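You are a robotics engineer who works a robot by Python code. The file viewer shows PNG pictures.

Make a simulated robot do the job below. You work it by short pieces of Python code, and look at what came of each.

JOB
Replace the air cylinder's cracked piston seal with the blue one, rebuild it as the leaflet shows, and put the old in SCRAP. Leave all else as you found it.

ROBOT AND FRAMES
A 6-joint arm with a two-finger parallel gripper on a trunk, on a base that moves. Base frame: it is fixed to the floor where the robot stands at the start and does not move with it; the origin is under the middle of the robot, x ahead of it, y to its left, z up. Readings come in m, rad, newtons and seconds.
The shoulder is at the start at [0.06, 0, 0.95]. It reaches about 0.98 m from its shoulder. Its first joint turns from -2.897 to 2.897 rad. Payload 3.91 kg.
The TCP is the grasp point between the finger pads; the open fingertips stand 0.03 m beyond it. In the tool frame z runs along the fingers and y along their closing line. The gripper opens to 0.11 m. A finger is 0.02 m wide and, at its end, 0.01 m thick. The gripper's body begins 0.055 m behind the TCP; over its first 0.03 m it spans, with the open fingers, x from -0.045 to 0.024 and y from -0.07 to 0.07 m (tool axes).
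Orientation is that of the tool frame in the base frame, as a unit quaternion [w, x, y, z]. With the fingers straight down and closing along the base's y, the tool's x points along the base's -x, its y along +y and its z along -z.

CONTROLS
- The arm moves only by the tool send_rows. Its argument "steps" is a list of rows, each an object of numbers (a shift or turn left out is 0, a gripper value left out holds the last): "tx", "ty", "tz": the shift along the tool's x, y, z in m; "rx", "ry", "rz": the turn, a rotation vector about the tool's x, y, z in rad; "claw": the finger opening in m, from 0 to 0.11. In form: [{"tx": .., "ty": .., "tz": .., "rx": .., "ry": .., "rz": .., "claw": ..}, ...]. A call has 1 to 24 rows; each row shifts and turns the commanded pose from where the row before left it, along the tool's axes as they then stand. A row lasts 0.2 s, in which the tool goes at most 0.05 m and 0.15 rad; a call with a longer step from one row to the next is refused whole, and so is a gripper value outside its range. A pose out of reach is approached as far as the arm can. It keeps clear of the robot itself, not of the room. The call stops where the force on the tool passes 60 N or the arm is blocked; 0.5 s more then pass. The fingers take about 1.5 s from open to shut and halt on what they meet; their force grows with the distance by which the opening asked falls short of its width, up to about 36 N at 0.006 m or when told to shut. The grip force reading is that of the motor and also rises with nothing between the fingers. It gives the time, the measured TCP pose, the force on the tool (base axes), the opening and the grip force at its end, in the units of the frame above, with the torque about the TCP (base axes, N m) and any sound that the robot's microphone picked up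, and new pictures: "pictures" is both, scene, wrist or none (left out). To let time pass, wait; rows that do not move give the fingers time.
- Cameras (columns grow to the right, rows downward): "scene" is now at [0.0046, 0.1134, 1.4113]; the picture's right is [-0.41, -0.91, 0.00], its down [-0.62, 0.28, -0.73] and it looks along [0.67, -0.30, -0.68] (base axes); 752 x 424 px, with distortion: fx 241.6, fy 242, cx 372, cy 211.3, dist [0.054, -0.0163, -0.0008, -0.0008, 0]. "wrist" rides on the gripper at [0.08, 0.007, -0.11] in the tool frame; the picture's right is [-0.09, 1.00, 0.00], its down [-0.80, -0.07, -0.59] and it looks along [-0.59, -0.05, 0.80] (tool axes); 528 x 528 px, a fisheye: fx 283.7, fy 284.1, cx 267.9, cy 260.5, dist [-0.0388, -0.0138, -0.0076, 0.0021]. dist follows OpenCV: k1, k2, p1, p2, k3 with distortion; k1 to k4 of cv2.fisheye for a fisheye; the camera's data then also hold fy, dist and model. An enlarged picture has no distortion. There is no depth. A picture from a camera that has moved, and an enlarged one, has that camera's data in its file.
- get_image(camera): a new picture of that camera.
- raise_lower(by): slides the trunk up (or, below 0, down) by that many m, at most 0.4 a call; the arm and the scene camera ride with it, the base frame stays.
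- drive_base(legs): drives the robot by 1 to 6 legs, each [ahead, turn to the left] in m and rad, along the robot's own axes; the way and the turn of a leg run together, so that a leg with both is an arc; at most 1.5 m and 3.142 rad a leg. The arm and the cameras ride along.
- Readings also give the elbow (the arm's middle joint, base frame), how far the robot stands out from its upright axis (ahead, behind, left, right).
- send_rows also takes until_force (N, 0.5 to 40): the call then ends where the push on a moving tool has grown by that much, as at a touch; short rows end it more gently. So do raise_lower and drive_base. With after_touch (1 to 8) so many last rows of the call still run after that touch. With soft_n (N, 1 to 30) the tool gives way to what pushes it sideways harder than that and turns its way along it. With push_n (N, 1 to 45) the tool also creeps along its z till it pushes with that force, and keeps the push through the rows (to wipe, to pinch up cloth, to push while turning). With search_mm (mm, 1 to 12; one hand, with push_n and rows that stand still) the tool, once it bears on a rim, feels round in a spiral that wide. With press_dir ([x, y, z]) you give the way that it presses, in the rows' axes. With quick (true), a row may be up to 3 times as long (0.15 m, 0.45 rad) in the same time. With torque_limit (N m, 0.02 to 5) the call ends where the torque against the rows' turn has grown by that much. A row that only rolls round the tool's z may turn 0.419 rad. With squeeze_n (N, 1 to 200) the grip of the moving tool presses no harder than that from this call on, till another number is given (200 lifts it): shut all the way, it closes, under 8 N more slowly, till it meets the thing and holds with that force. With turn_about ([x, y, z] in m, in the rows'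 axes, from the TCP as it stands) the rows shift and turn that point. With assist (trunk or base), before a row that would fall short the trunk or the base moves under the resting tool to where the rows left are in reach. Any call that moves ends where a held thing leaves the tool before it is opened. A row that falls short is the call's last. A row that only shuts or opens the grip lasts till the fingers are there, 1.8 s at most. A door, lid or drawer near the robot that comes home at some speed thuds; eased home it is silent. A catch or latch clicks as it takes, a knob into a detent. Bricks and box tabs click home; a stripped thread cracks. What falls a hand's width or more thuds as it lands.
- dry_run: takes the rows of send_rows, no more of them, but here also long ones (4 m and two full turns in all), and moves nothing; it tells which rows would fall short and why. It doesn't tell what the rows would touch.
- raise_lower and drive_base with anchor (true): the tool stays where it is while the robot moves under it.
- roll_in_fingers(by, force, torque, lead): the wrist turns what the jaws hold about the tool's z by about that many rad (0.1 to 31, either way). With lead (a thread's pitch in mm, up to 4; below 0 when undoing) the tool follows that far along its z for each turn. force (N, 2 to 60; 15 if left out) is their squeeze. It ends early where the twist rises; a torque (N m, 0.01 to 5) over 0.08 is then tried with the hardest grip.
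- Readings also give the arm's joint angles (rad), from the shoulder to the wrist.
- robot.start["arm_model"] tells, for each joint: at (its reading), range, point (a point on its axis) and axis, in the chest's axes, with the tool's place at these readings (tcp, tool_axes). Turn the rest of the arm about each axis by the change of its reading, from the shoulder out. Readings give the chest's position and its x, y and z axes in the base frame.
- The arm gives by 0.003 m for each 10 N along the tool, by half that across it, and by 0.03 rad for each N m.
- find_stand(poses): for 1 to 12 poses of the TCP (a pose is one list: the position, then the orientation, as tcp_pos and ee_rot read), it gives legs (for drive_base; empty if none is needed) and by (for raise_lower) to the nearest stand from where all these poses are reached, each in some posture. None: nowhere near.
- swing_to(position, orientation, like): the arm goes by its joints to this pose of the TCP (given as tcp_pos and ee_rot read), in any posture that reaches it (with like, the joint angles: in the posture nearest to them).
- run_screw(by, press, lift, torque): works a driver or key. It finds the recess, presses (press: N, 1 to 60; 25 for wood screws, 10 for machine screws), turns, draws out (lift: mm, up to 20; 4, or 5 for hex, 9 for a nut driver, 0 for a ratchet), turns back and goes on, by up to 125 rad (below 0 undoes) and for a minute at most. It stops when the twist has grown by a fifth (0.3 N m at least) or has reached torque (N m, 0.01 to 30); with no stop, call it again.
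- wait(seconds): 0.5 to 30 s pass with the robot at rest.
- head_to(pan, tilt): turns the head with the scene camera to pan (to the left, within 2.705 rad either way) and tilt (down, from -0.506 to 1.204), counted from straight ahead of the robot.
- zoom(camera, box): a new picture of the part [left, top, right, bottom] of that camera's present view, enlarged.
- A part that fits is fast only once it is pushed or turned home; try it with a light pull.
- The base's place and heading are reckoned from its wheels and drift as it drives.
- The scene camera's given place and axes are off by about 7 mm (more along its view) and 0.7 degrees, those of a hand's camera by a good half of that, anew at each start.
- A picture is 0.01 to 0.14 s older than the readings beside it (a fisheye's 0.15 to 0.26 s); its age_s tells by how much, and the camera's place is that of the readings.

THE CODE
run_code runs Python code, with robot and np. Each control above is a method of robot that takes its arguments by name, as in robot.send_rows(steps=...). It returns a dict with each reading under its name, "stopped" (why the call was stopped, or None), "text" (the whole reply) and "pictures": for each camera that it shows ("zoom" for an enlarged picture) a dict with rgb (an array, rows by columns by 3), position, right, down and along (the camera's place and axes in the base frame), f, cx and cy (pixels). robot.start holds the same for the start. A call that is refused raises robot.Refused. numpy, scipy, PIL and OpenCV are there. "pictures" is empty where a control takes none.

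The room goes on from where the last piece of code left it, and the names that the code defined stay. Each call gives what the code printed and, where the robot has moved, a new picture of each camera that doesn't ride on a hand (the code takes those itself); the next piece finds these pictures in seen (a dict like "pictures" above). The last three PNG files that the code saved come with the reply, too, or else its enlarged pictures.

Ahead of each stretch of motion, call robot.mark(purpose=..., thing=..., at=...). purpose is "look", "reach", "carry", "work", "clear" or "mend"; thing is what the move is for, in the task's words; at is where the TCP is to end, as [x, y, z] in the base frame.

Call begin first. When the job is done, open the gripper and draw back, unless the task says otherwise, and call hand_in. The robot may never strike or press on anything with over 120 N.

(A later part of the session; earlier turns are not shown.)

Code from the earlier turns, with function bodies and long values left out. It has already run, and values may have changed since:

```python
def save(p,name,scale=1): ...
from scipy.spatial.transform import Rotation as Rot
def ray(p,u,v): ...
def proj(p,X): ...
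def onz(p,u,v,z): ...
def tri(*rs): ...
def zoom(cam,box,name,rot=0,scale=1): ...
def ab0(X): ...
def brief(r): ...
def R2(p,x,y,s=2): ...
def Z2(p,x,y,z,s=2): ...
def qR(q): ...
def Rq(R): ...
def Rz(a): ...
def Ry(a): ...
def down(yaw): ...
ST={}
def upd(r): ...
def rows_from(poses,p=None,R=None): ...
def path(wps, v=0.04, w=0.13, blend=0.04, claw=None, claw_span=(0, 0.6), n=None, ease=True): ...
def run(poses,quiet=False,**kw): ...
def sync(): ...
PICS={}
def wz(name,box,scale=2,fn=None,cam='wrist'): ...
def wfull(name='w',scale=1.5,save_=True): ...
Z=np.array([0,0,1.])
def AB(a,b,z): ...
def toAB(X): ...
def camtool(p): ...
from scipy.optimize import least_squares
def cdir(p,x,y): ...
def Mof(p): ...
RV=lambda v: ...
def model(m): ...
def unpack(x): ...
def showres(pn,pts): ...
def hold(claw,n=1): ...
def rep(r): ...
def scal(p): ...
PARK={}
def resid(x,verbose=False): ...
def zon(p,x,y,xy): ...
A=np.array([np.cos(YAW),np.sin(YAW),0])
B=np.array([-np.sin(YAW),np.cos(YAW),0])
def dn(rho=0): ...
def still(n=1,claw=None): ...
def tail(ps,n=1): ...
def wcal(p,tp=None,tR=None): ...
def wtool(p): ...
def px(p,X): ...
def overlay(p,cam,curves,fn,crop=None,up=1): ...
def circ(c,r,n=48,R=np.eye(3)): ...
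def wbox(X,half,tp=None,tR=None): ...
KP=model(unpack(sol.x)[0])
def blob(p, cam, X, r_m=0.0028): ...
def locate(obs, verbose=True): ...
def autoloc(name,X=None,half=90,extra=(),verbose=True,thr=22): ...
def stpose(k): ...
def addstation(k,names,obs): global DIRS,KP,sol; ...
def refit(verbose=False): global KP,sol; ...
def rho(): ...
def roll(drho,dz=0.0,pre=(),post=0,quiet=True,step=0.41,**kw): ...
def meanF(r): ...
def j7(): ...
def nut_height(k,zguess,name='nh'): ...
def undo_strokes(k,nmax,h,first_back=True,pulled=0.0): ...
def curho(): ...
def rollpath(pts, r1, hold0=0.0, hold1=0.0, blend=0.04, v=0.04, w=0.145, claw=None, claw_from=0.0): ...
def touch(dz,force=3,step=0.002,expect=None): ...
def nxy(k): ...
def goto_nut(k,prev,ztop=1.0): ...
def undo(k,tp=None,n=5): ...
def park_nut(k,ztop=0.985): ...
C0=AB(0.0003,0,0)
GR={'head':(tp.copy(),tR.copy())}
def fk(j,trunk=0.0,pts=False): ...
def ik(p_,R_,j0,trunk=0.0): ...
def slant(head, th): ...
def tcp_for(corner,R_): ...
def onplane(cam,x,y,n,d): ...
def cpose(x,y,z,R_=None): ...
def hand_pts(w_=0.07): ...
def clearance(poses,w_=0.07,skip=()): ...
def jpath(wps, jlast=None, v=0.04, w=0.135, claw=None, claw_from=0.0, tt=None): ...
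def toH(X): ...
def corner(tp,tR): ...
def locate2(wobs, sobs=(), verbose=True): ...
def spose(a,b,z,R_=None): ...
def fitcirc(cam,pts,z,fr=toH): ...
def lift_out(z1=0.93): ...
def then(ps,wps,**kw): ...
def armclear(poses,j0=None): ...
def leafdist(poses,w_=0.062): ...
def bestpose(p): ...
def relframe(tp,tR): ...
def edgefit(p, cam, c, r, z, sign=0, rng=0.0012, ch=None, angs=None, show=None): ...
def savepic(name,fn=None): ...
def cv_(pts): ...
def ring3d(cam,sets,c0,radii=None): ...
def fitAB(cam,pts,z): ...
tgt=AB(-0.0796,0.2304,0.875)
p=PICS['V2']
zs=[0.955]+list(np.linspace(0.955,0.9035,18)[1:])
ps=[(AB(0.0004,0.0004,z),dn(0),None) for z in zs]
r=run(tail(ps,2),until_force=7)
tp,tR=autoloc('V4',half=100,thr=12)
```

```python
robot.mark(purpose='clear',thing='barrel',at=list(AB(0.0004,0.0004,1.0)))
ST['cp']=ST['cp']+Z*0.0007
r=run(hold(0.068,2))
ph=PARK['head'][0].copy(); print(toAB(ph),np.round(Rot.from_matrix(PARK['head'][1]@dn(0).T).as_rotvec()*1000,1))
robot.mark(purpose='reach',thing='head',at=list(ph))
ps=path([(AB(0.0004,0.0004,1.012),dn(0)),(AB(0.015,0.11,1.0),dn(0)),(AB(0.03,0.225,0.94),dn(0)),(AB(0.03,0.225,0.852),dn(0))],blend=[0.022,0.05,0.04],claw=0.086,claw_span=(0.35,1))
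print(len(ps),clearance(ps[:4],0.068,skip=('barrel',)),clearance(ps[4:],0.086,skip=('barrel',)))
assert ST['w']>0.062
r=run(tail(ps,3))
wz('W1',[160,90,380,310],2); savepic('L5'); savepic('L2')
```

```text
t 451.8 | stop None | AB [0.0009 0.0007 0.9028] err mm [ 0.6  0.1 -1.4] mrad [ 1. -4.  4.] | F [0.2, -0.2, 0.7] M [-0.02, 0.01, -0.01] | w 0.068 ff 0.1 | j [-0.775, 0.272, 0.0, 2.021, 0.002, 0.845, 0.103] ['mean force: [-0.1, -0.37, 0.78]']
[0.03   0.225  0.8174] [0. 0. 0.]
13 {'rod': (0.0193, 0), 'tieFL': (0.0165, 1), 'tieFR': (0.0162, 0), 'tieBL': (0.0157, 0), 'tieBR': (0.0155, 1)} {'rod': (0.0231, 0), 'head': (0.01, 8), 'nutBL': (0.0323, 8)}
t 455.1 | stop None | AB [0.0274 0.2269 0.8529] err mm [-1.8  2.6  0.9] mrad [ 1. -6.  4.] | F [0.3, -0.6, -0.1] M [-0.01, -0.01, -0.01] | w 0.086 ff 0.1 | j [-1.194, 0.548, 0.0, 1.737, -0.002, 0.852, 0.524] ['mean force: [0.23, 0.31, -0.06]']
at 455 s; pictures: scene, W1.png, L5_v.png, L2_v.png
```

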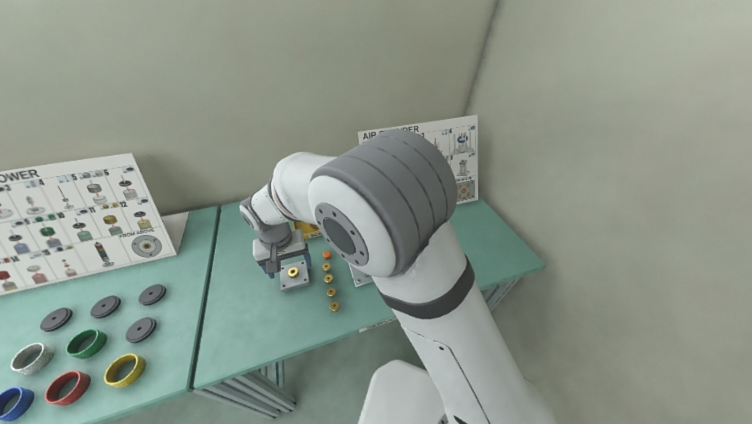

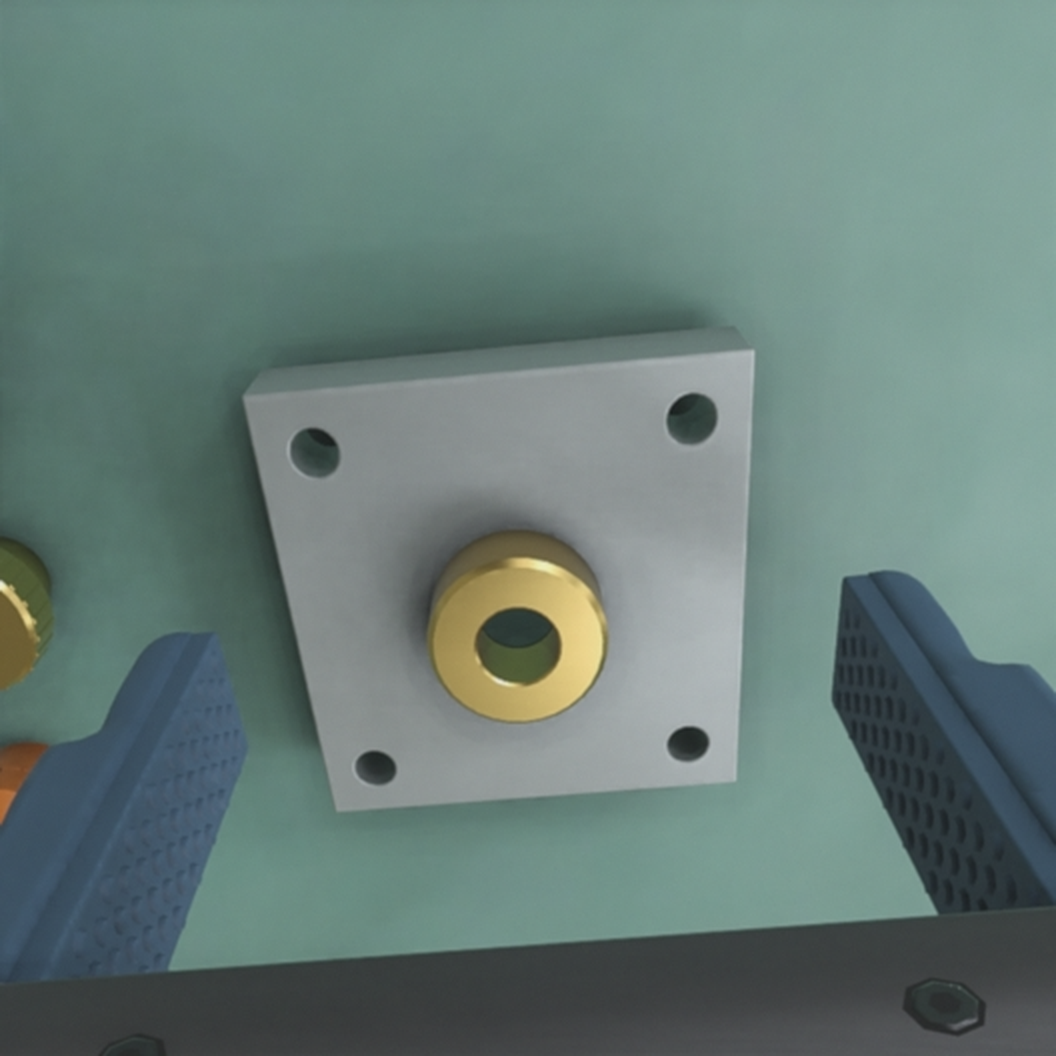

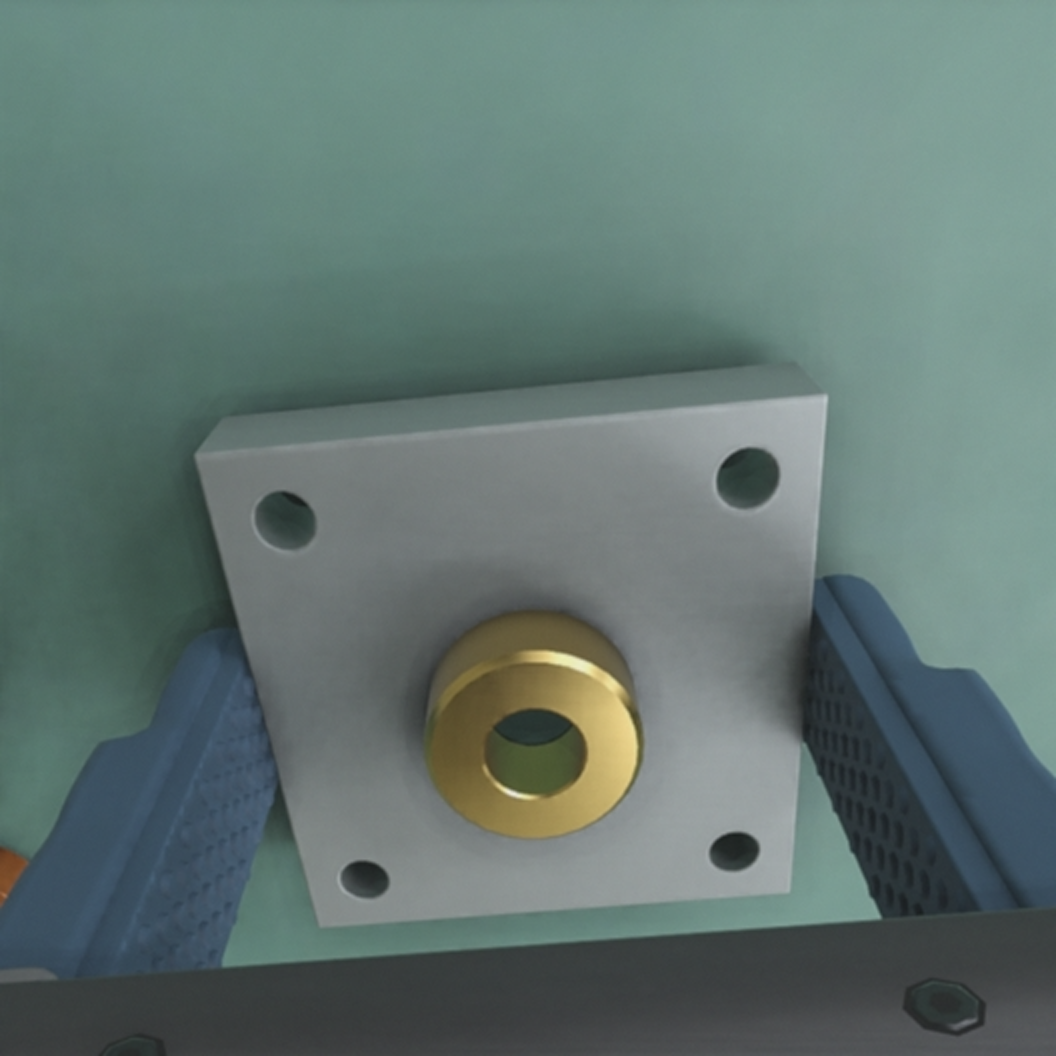

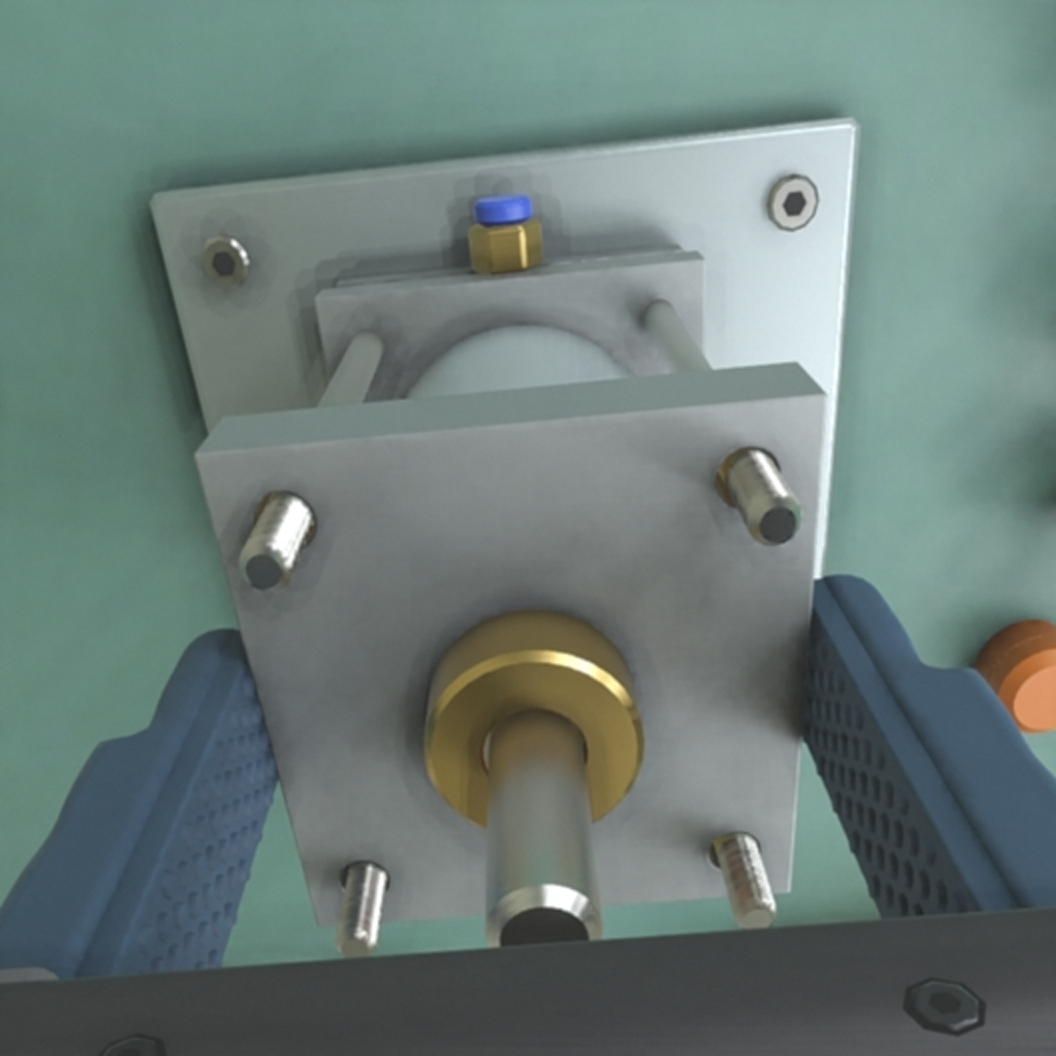

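```python
def headfit(p,pts,tp=None,tR=None,level=True,g=None):
    cam=wcal(p,tp,tR); M=np.array([(-1,-1),(-1,1),(1,-1),(1,1)])*0.0281
    def f(v):
        Rr=RV(A*v[4]+B*v[5])@RV(Z*v[3]); W=AB(v[0],v[1],v[2])+(M[:,:1]*A+M[:,1:]*B)@Rr.T
        return np.r_[(px(cam,W)-np.array(pts)).ravel(),v[4:]*(1e5 if level else 1)]
    s=least_squares(f,np.r_[g,0,0,0],x_scale=0.001); return s.x,np.abs(s.fun[:8]).max()
p=PICS['W1']; tp,tR=bestpose(p); print('hand',toAB(tp),np.round(Rot.from_matrix(tR@dn(0).T).as_rotvec()*1000,1))
print(headfit(p,[(315,453),(692,418),(375,767),(688,744)],tp,tR,g=[0.03,0.225,0.8]))
p=PICS['L5']; t5,R5=bestpose(p); print('ref hand',toAB(t5),np.round(Rot.from_matrix(R5@dn(0).T).as_rotvec()*1000,1))
HL5=[(285,521),(748,478),(365,879),(734,851)]
print(headfit(p,HL5,t5,R5,g=[0.03,0.225,0.8]))
print('at removal',toAB(GR['head'][0]),np.round(Rot.from_matrix(GR['head'][1]@dn(0).T).as_rotvec()*1000,1),headfit(p,HL5,*GR['head'],g=[0,0,0.905]))
```

```text
hand [0.0277 0.2266 0.8535] [ 0.1 -4.2  3.9]
(array([ 0.0297,  0.2247,  0.7998, -0.0036,  0.    ,  0.    ]), np.float64(0.8912971994805048))
ref hand [0.0307 0.2254 0.8179] [-2.3 -1.1 -1.9]
(array([ 0.0304,  0.2255,  0.7992, -0.0028, -0.    ,  0.    ]), np.float64(0.5268282744114003))
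at removal [ 0.0008 -0.0004  0.9233] [-0.2 -0.7 -0.8] (array([ 0.0005, -0.0003,  0.9046, -0.0021,  0.    ,  0.    ]), np.float64(0.5535421187602196))
at 455 s; pictures: none, as the robot has not moved
```

```python
tgt=AB(0.0308,0.2243,0.8172)
ps=path([(tgt,dn(0))],v=0.012)
r=run(ps)
if not r['stopped']: r=run(hold(0.0,2),squeeze_n=32)
wz('W2',[160,90,380,310],2)
p=PICS['W2']; tp,tR=bestpose(p); print(toAB(tp),np.round(Rot.from_matrix(tR@dn(0).T).as_rotvec()*1000,1))
```

```text
t 456.4 | stop None | AB [0.0298 0.2254 0.8181] err mm [-0.6  1.4  0.9] mrad [ 1. -6.  4.] | F [0.1, 0.1, -0.3] M [0.0, 0.01, -0.02] | w 0.086 ff 0.1 | j [-1.19, 0.602, 0.0, 1.756, -0.002, 0.778, 0.52] []
t 457.6 | stop None | AB [0.0288 0.2255 0.8177] err mm [-1.5  1.8  0.5] mrad [ 1. -6.  4.] | F [-1.4, 0.1, 0.6] M [0.0, -0.01, -0.01] | w 0.0738 ff 32.2 | j [-1.192, 0.6, 0.0, 1.758, -0.002, 0.777, 0.52] ['mean force: [-0.32, -0.16, -0.18]']
[0.0294 0.225  0.8176] [ 0.4 -6.2  4.3]
at 458 s; pictures: scene, W2.png
```

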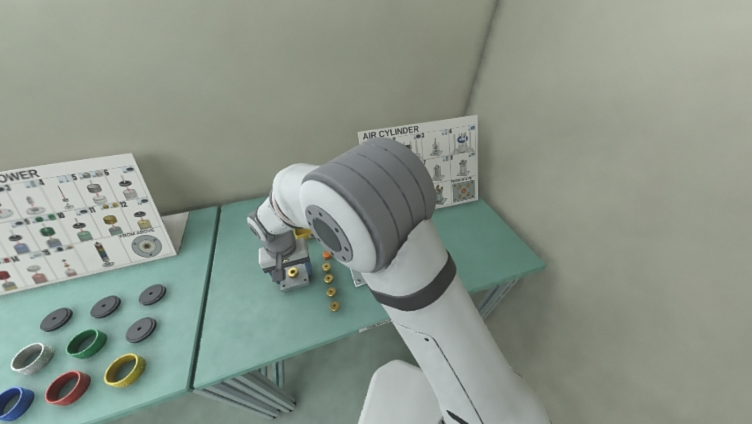

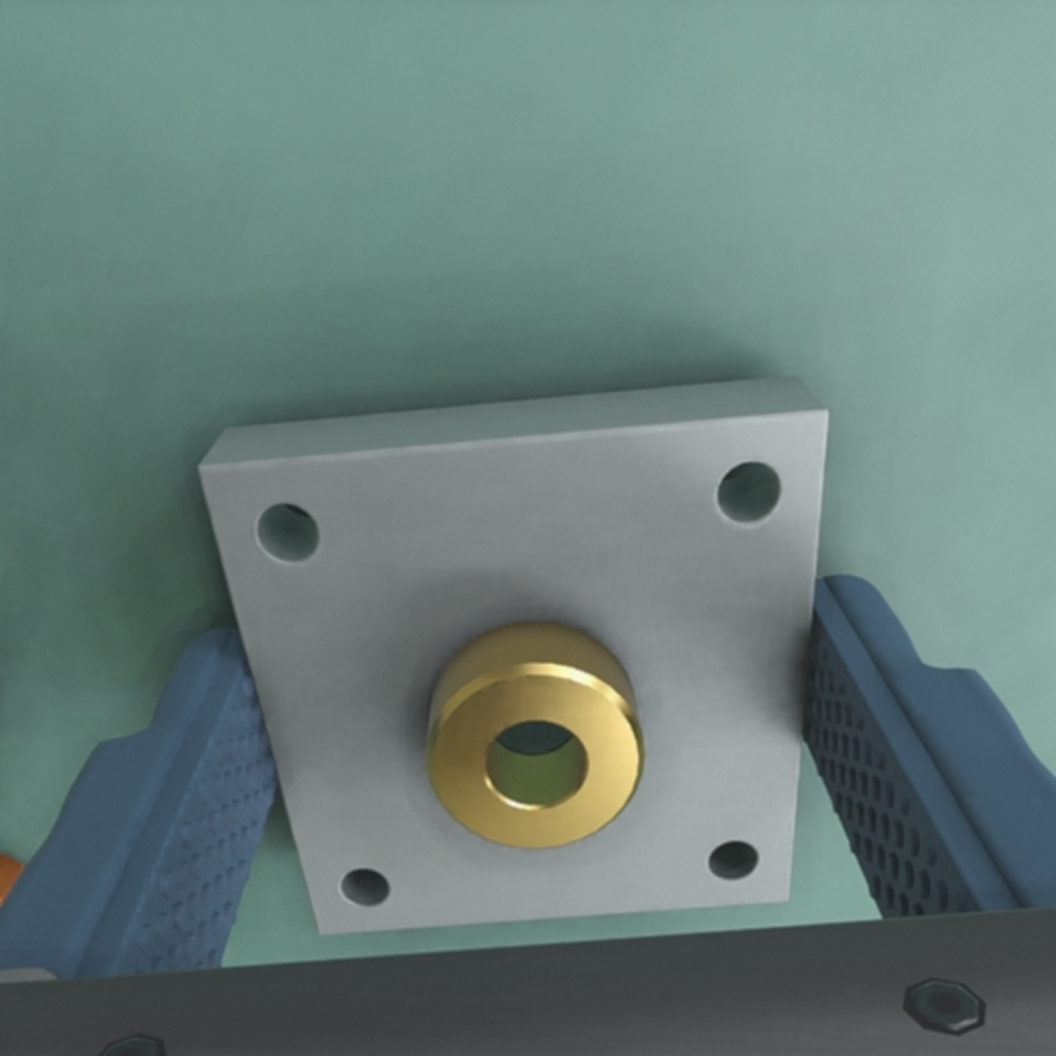

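```python
HW2=[(288,532),(749,492),(365,887),(733,860)]
v,e=headfit(PICS['W2'],HW2,tp,tR,g=[0.03,0.225,0.8]); print(v,e, 'head-hand',v[:3]-toAB(tp))
v2,e=headfit(PICS['W2'],HW2,tp,tR,level=False,g=[0.03,0.225,0.8]); print(v2,e)
off=v[:3]-toAB(tp)
robot.mark(purpose='carry',thing='head',at=list(AB(0.0003-off[0],-off[1],0.9233)))
ta,tb=0.0003-off[0]+0.0006,-off[1]-0.0003
Rh=RV(Z*(-0.003))@dn(0)
ps=path([(AB(0.0308,0.2243,0.90),dn(0)),(AB(0.015,0.11,1.015),Rh),(AB(ta,tb,1.022),Rh),(AB(ta,tb,0.9975),Rh)],blend=[0.04,0.04,0.012],v=0.036)
print([np.round(toAB(q[0])-[0,0,0.0385],3).tolist() for q in ps])
r=run(tail(ps,3))
tp,tR=autoloc('W3',half=100,thr=12)
wz('W3b',[160,90,380,310],2); wz('W3s',[350,210,400,275],2,cam='scene')
```

```text
[ 0.0306  0.2251  0.7993 -0.0026  0.      0.    ] 0.1877864643457201 head-hand [ 0.0012  0.0001 -0.0183]
[ 0.0306  0.2251  0.7993 -0.0025  0.0007  0.0013] 0.09931585244260077
[[0.031, 0.224, 0.79], [0.031, 0.224, 0.815], [0.03, 0.221, 0.848], [0.028, 0.207, 0.877], [0.025, 0.185, 0.901], [0.022, 0.161, 0.925], [0.019, 0.138, 0.948], [0.015, 0.112, 0.968], [0.011, 0.081, 0.978], [0.006, 0.049, 0.98], [0.002, 0.016, 0.982], [-0.0, -0.0, 0.971], [-0.0, -0.0, 0.959]]
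t 460.9 | stop None | AB [-0.0013 -0.0024  0.9969] err mm [-1.6 -1.5 -0.6] mrad [-1. -4.  8.] | F [-0.3, 0.8, -2.3] M [-0.01, -0.04, 0.01] | w 0.0738 ff 31.7 | j [-0.771, 0.155, 0.0, 1.895, 0.0, 1.087, 0.099] ['mean force: [-0.11, -0.11, -2.92]']
screws [(722, 460), (290, 503)]
true AB [-0.0002 -0.0018  0.9968] true-cmd mm (A,B,z) [ 0.15 -1.41 -0.7 ] rot [-0.4 -5.3  9.3] | from reading [ 0.1 -0.4 -0.1 -0.4 -0.1  0.2] res [-0.2 -0.   0.1  0.1]
at 461 s; pictures: scene, W3.png, W3b.png, W3s.png
```

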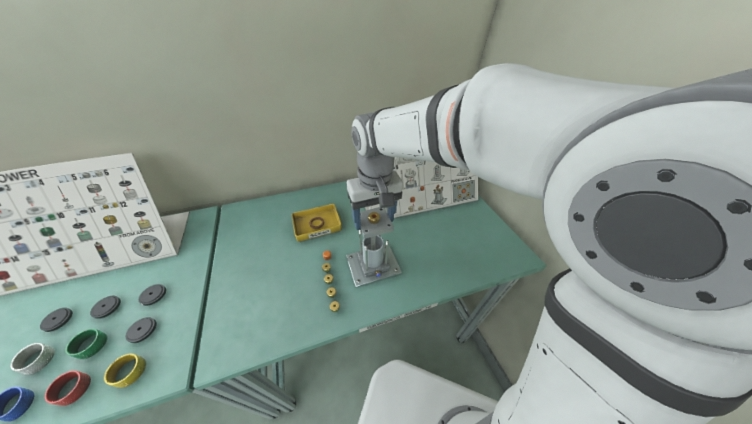

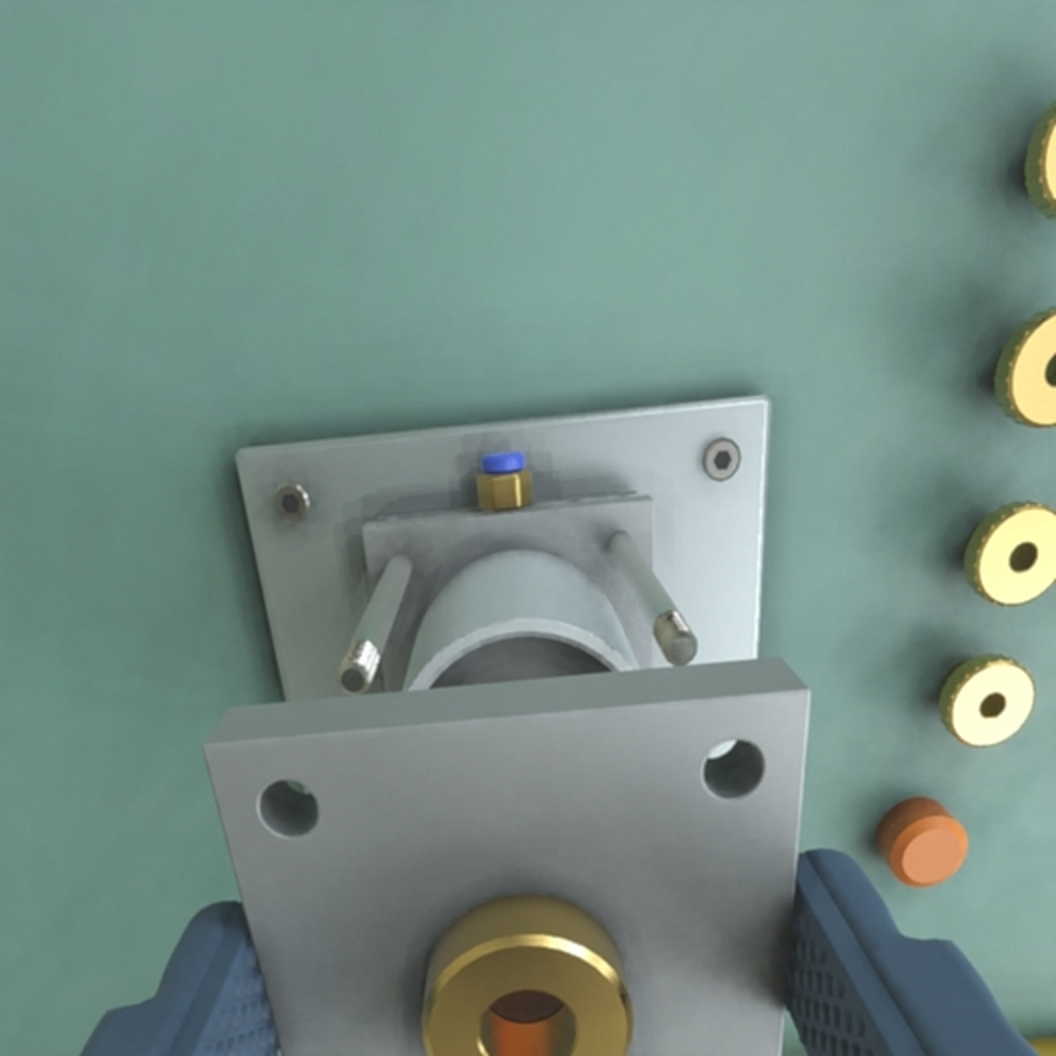

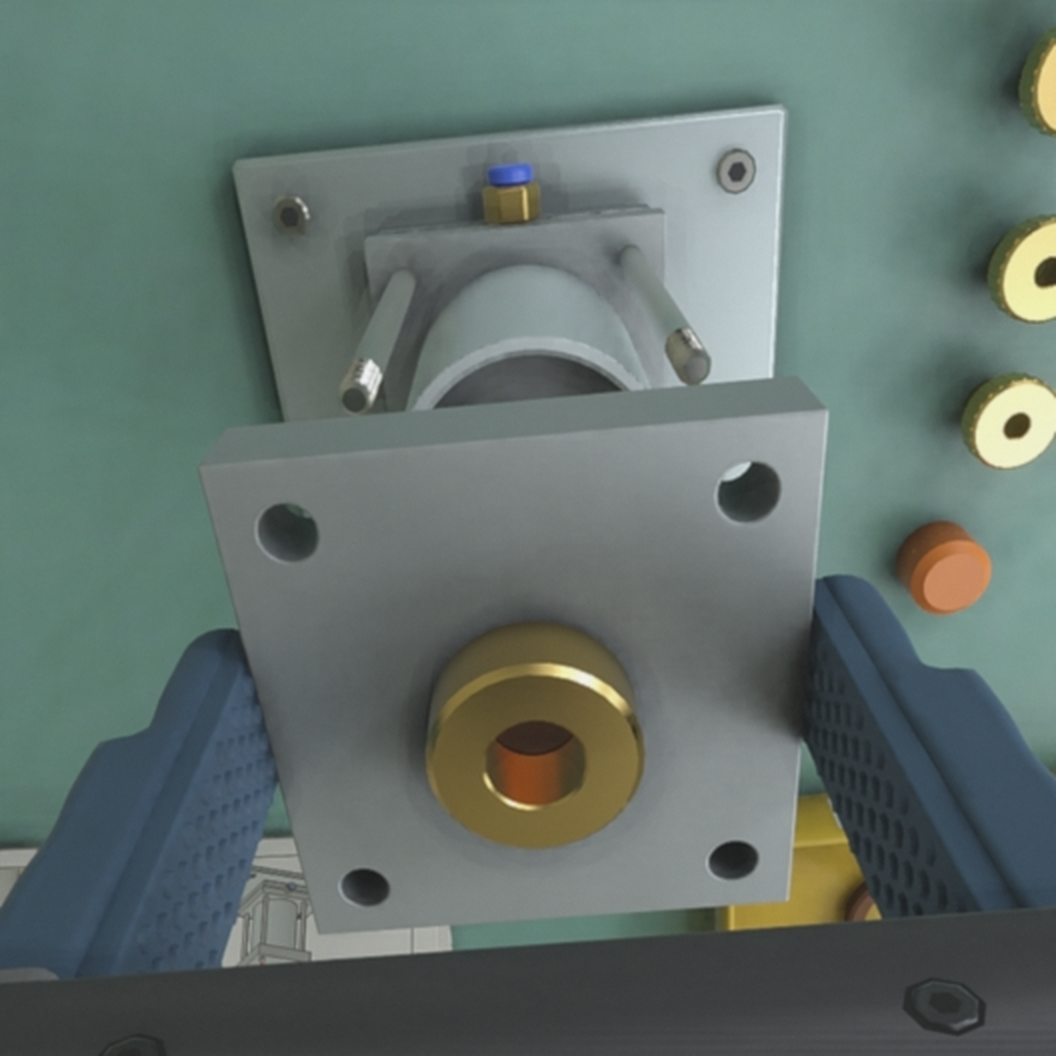

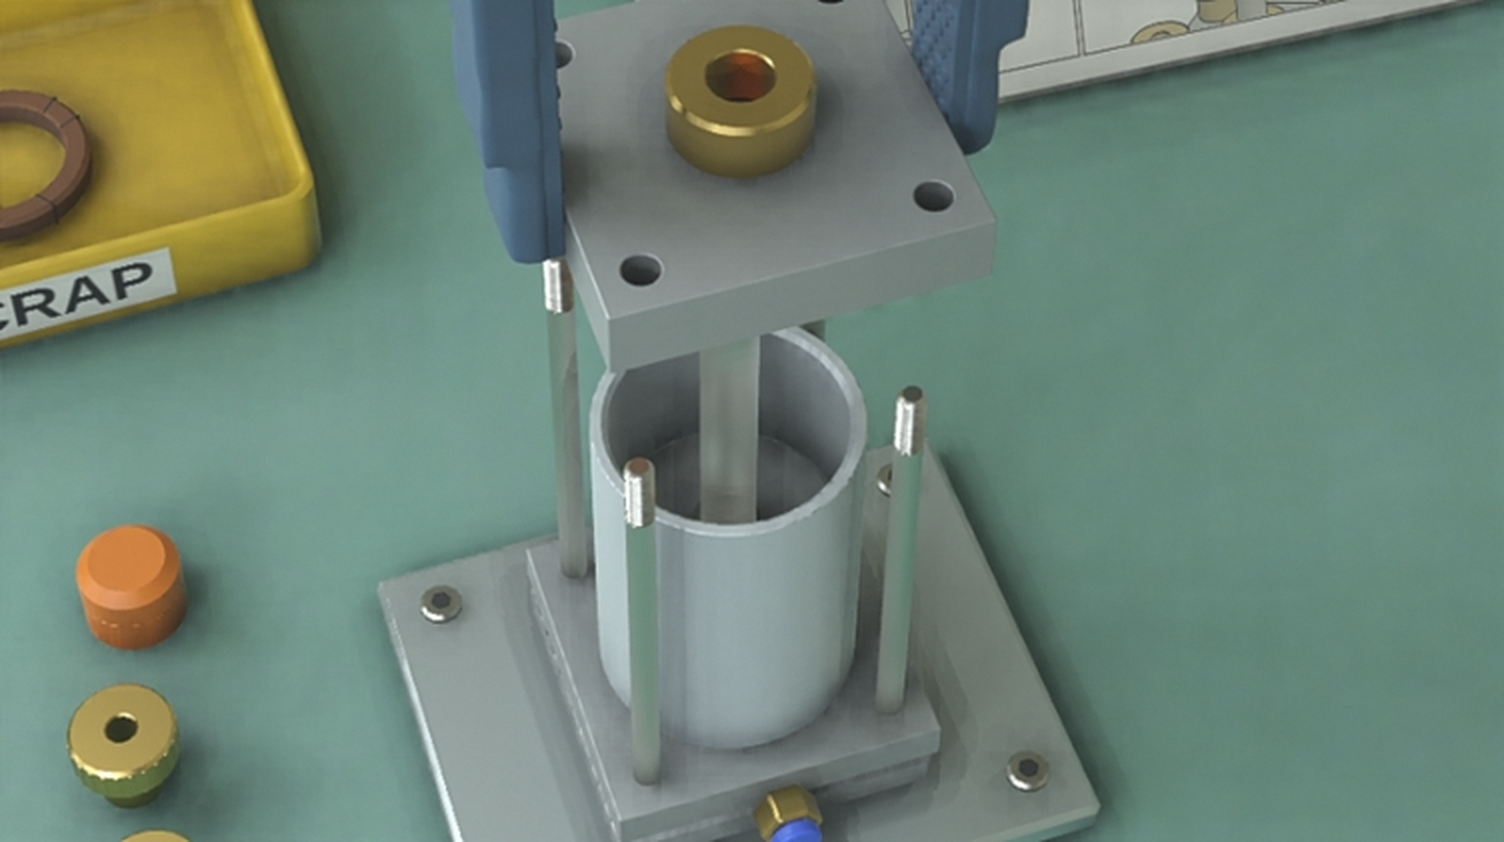

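```python
p=PICS['W3b']
tp,tR=locate([(p,KP['tFR'],356,399),(p,KP['tFL'],696,369),(p,KP['sFR'],290,215),(p,KP['sFL'],737,172)],True)
v,e=headfit(p,HW2,tp,tR,level=False,g=[0.0,0.0,0.978]); print('head wrist',v,e)
cs=scal(PICS['W3s'])
for dz in (-0.001,0,0.001):
    z=v[2]+dz; a=toAB(Z2(cs,641,270,z)); b=toAB(Z2(cs,933,196,z)); print('scene',round(z,4),(a+b)/2+[0.0281,0,0],'yaw',-(a[0]-b[0])/(a[1]-b[1]),'bush',toAB(Z2(cs,740,75,z+0.013)))
print('ties',toAB(Z2(cs,639,466,0.9206)),toAB(Z2(cs,911,394,0.9206)))
c,rr,e,W=edgefit(PICS['W3s'],cs,C0,0.029,0.8895,rng=0.001,angs=np.linspace(1.3,5.0,50)); print('barrel now',toAB(c),rr,e)
for nm in ('M1s','L5s','L4s'):
    try:
        c,rr,e,W=edgefit(PICS[nm],scal(PICS[nm]),C0,0.029,0.8895,rng=0.001,angs=np.linspace(1.3,5.0,50)); print(nm,toAB(c),rr,e)
    except Exception as ex: print(nm,ex)
rim=circ(C0*[1,1,0]+Z*0.8895,0.029,72)
overlay(PICS['W3s'],cs,[(rim,(255,0,0))],'o1.png',crop=(500,280,1000,800)); overlay(PICS['L4s'],scal(PICS['L4s']),[(rim,(255,0,0))],'o2.png')
```

```text
true AB [-0.0004 -0.002   0.9969] true-cmd mm (A,B,z) [-0.05 -1.65 -0.57] rot [-0.5 -6.2 10.3] | from reading [-0.1 -0.5  0.1 -0.5 -1.   1.2] res [-0.5  0.3  0.  -0.9  0.1  1.2  0.2 -0.3]
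head wrist [ 0.0008 -0.002   0.9787  0.0005 -0.0002  0.001 ] 0.09931545412541709
scene 0.9777 [ 0.0015 -0.0017  0.9777] yaw 0.003588739191659808 bush [ 0.0018 -0.0018  0.9907]
scene 0.9787 [ 0.0007 -0.0014  0.9787] yaw 0.003588739191657967 bush [ 0.0009 -0.0015  0.9917]
scene 0.9797 [-0.0001 -0.0011  0.9797] yaw 0.0035887391916601557 bush [ 0.     -0.0012  0.9927]
ties [-0.0276  0.0279  0.9206] [-0.0276 -0.0279  0.9206]
barrel now [0.     0.0009 0.8895] 0.029017159073745805 0.00011434400475312037
M1s [-0.0001  0.0006  0.8895] 0.028917778477962914 0.00017158512921535557
L5s [ 0.0002 -0.0002  0.8895] 0.028923933479155336 0.00023891297177470495
L4s [0.0008 0.0004 0.8895] 0.029310127295332198 0.0004079180783505155
at 461 s; pictures: o1.png, o2.png
```

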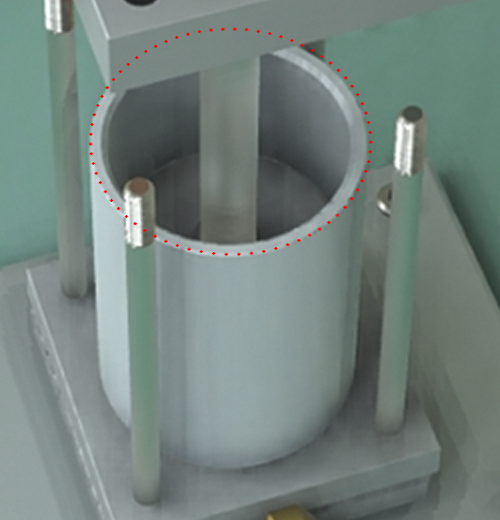

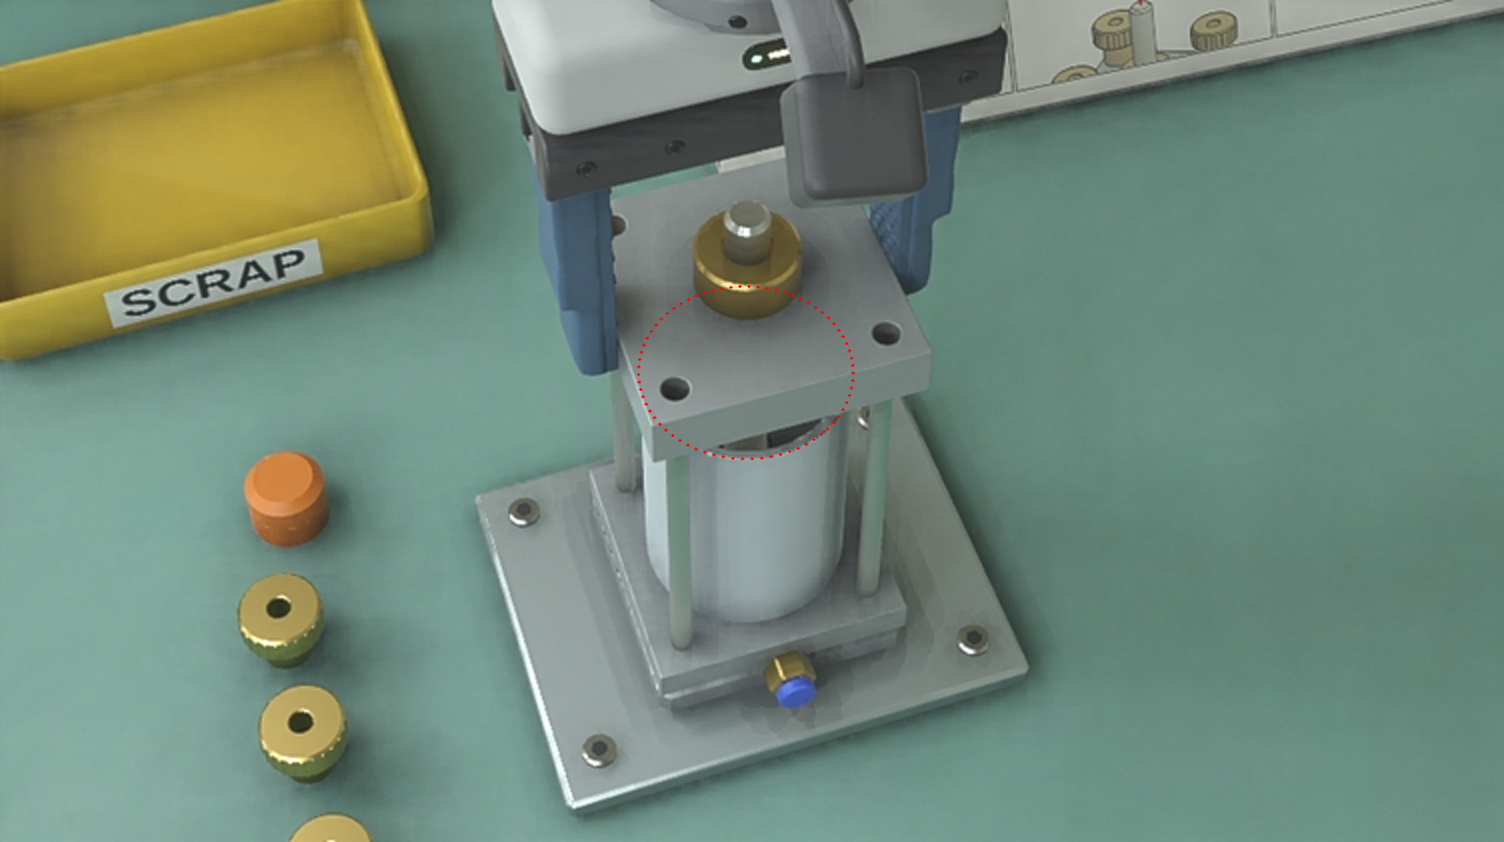

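```python
ta2,tb2=ta-0.0004,tb+0.0011
zs=[0.9965,0.994]+list(np.linspace(0.994,0.958,12)[1:])
ps=[(AB(ta2,tb2,z),Rh,None) for z in zs]
r=run(tail(ps,3),until_force=6)
tp,tR=autoloc('W4',half=100,thr=12)
wz('W4b',[160,90,380,310],2); wz('W4s',[350,210,400,275],2,cam='scene')
v,e=headfit(PICS['W4b'],HW2,tp,tR,level=False,g=[0.0,0.0,0.94]); print('head wrist',v,e)
```

```text
t 464.3 | stop None | AB [-0.0011  0.0013  0.9573] err mm [-0.2  0.7 -0.7] mrad [-1. -4.  8.] | F [-0.2, 0.0, -1.4] M [-0.03, 0.02, 0.02] | w 0.0738 ff 32.6 | j [-0.777, 0.195, 0.0, 1.958, 0.0, 0.983, 0.105] ['mean force: [-0.11, -0.27, -2.68]']
screws [(771, 410), (256, 462)]
true AB [-0.0008  0.0011  0.9569] true-cmd mm (A,B,z) [-0.12  0.4  -1.07] rot [-1.  -4.4  8.3] | from reading [-0.3 -0.1 -0.4 -0.2  0.2  0.3] res [-0.5 -0.3  0.4  0.1]
head wrist [ 0.0003  0.0012  0.9387 -0.0016 -0.0013  0.0025] 0.0993112868843582
at 464 s; pictures: scene, W4.png, W4b.png, W4s.png
```

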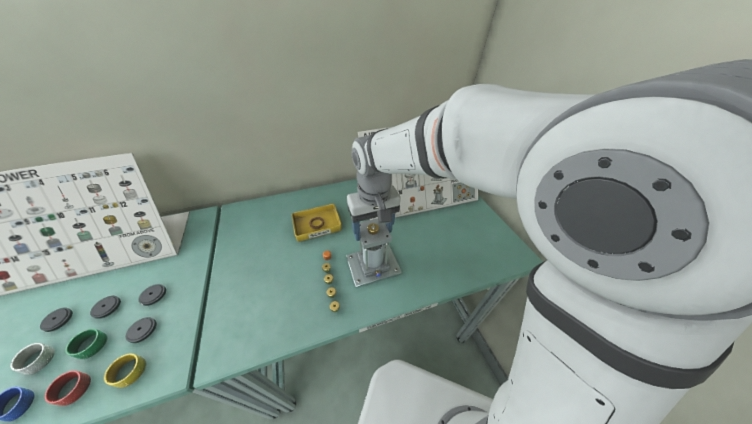

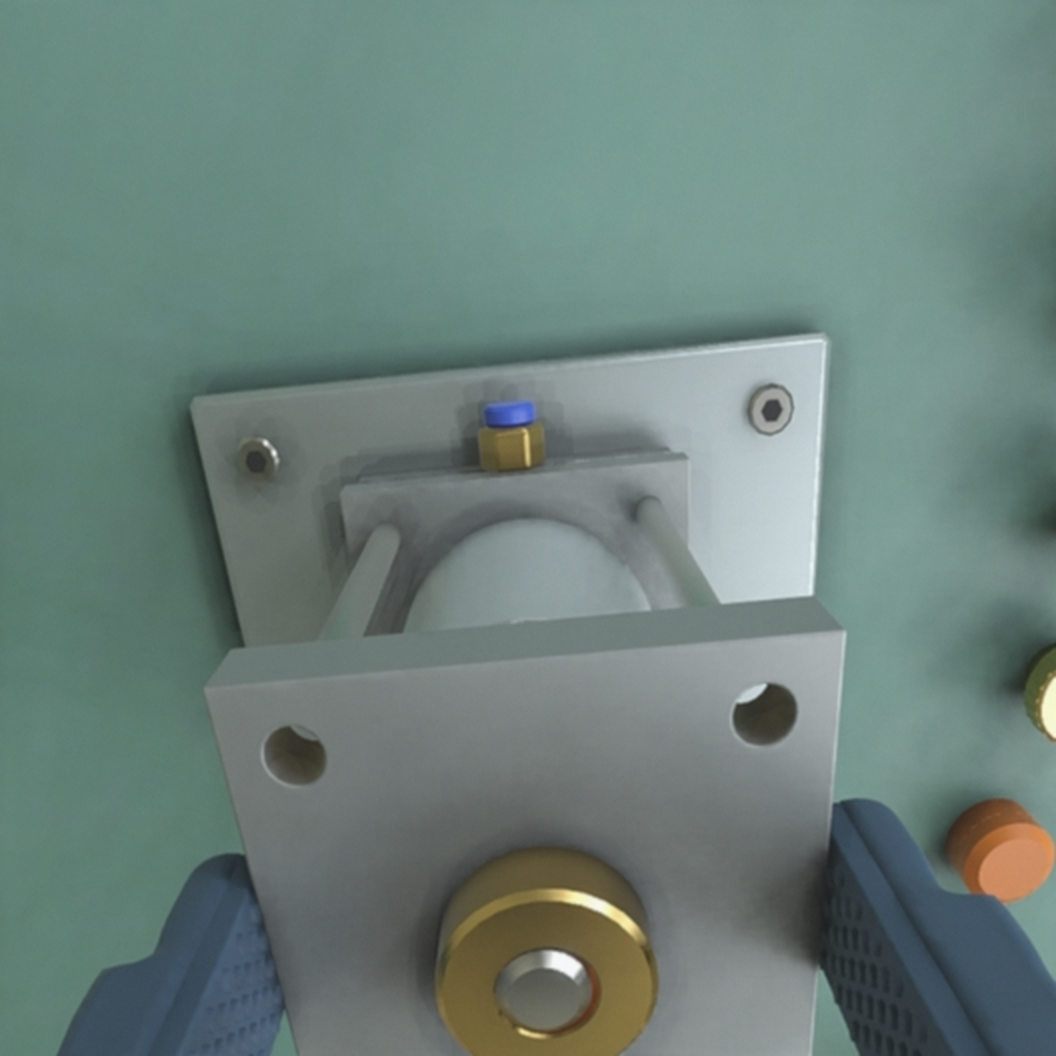

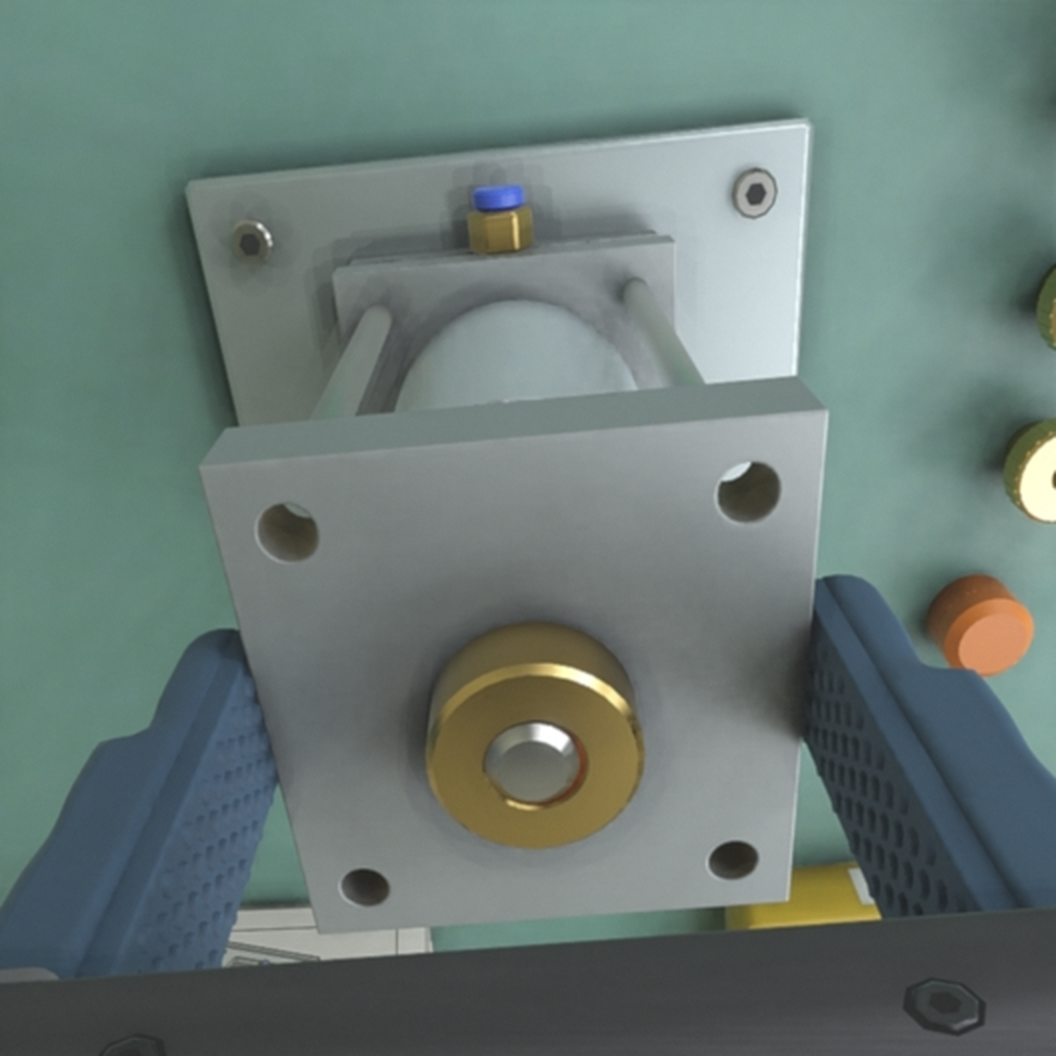

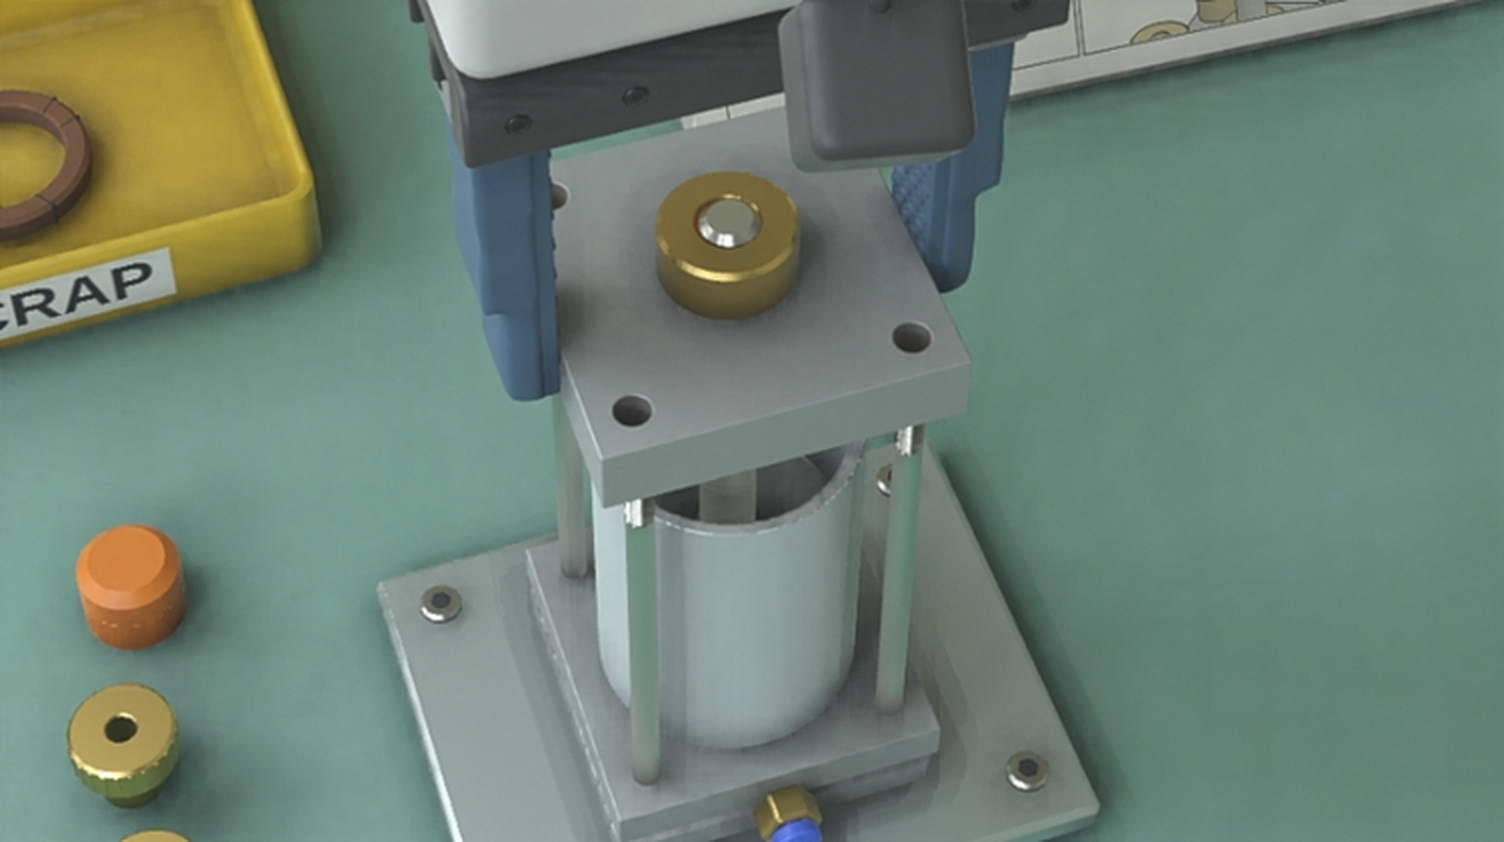

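```python
tb3=tb2-0.0010
zs=[0.957]+list(np.linspace(0.957,0.9215,13)[1:])
ps=[(AB(ta2,tb3,z),Rh,None) for z in zs]
r=run(tail(ps,2),until_force=8)
tp,tR=autoloc('W5',half=100,thr=12)
wz('W5b',[160,90,380,310],2); wz('W5s',[350,210,400,275],2,cam='scene')
v,e=headfit(PICS['W5b'],HW2,tp,tR,level=False,g=[0.0,0.0,0.905]); print('head wrist',v,e)
```

```text
t 467.9 | stop stopped in row 15: the force on the tool changed by as much as was asked; the commanded pose now lies on the row's line, as far along as the tool got | AB [-0.0014  0.0009  0.923 ] err mm [-0.2  1.3  1.5] mrad [ 1. -4.  8.] | F [1.2, -0.7, -2.7] M [0.01, 0.0, 0.0] | w 0.0738 ff 31.6 | j [-0.775, 0.239, 0.0, 2.004, 0.0, 0.894, 0.101] ['mean force: [-0.44, -0.08, 4.6]', "stopped in row 15: the force on the tool changed by as much as was asked; the commanded pose now lies on the row's line, as far along as the tool got"]
screws [(818, 362), (217, 422)]
true AB [-0.0009  0.      0.9229] true-cmd mm (A,B,z) [-0.17  0.32  1.35] rot [ 0.  -4.8  8.7] | from reading [ 0.  -0.4 -0.4 -0.3 -0.1  0.3] res [-0.5 -0.1  0.3  0.1]
head wrist [ 0.0003  0.0001  0.9046 -0.0011 -0.0001  0.0025] 0.09931265719774274
at 468 s; pictures: scene, W5.png, W5b.png, W5s.png
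```

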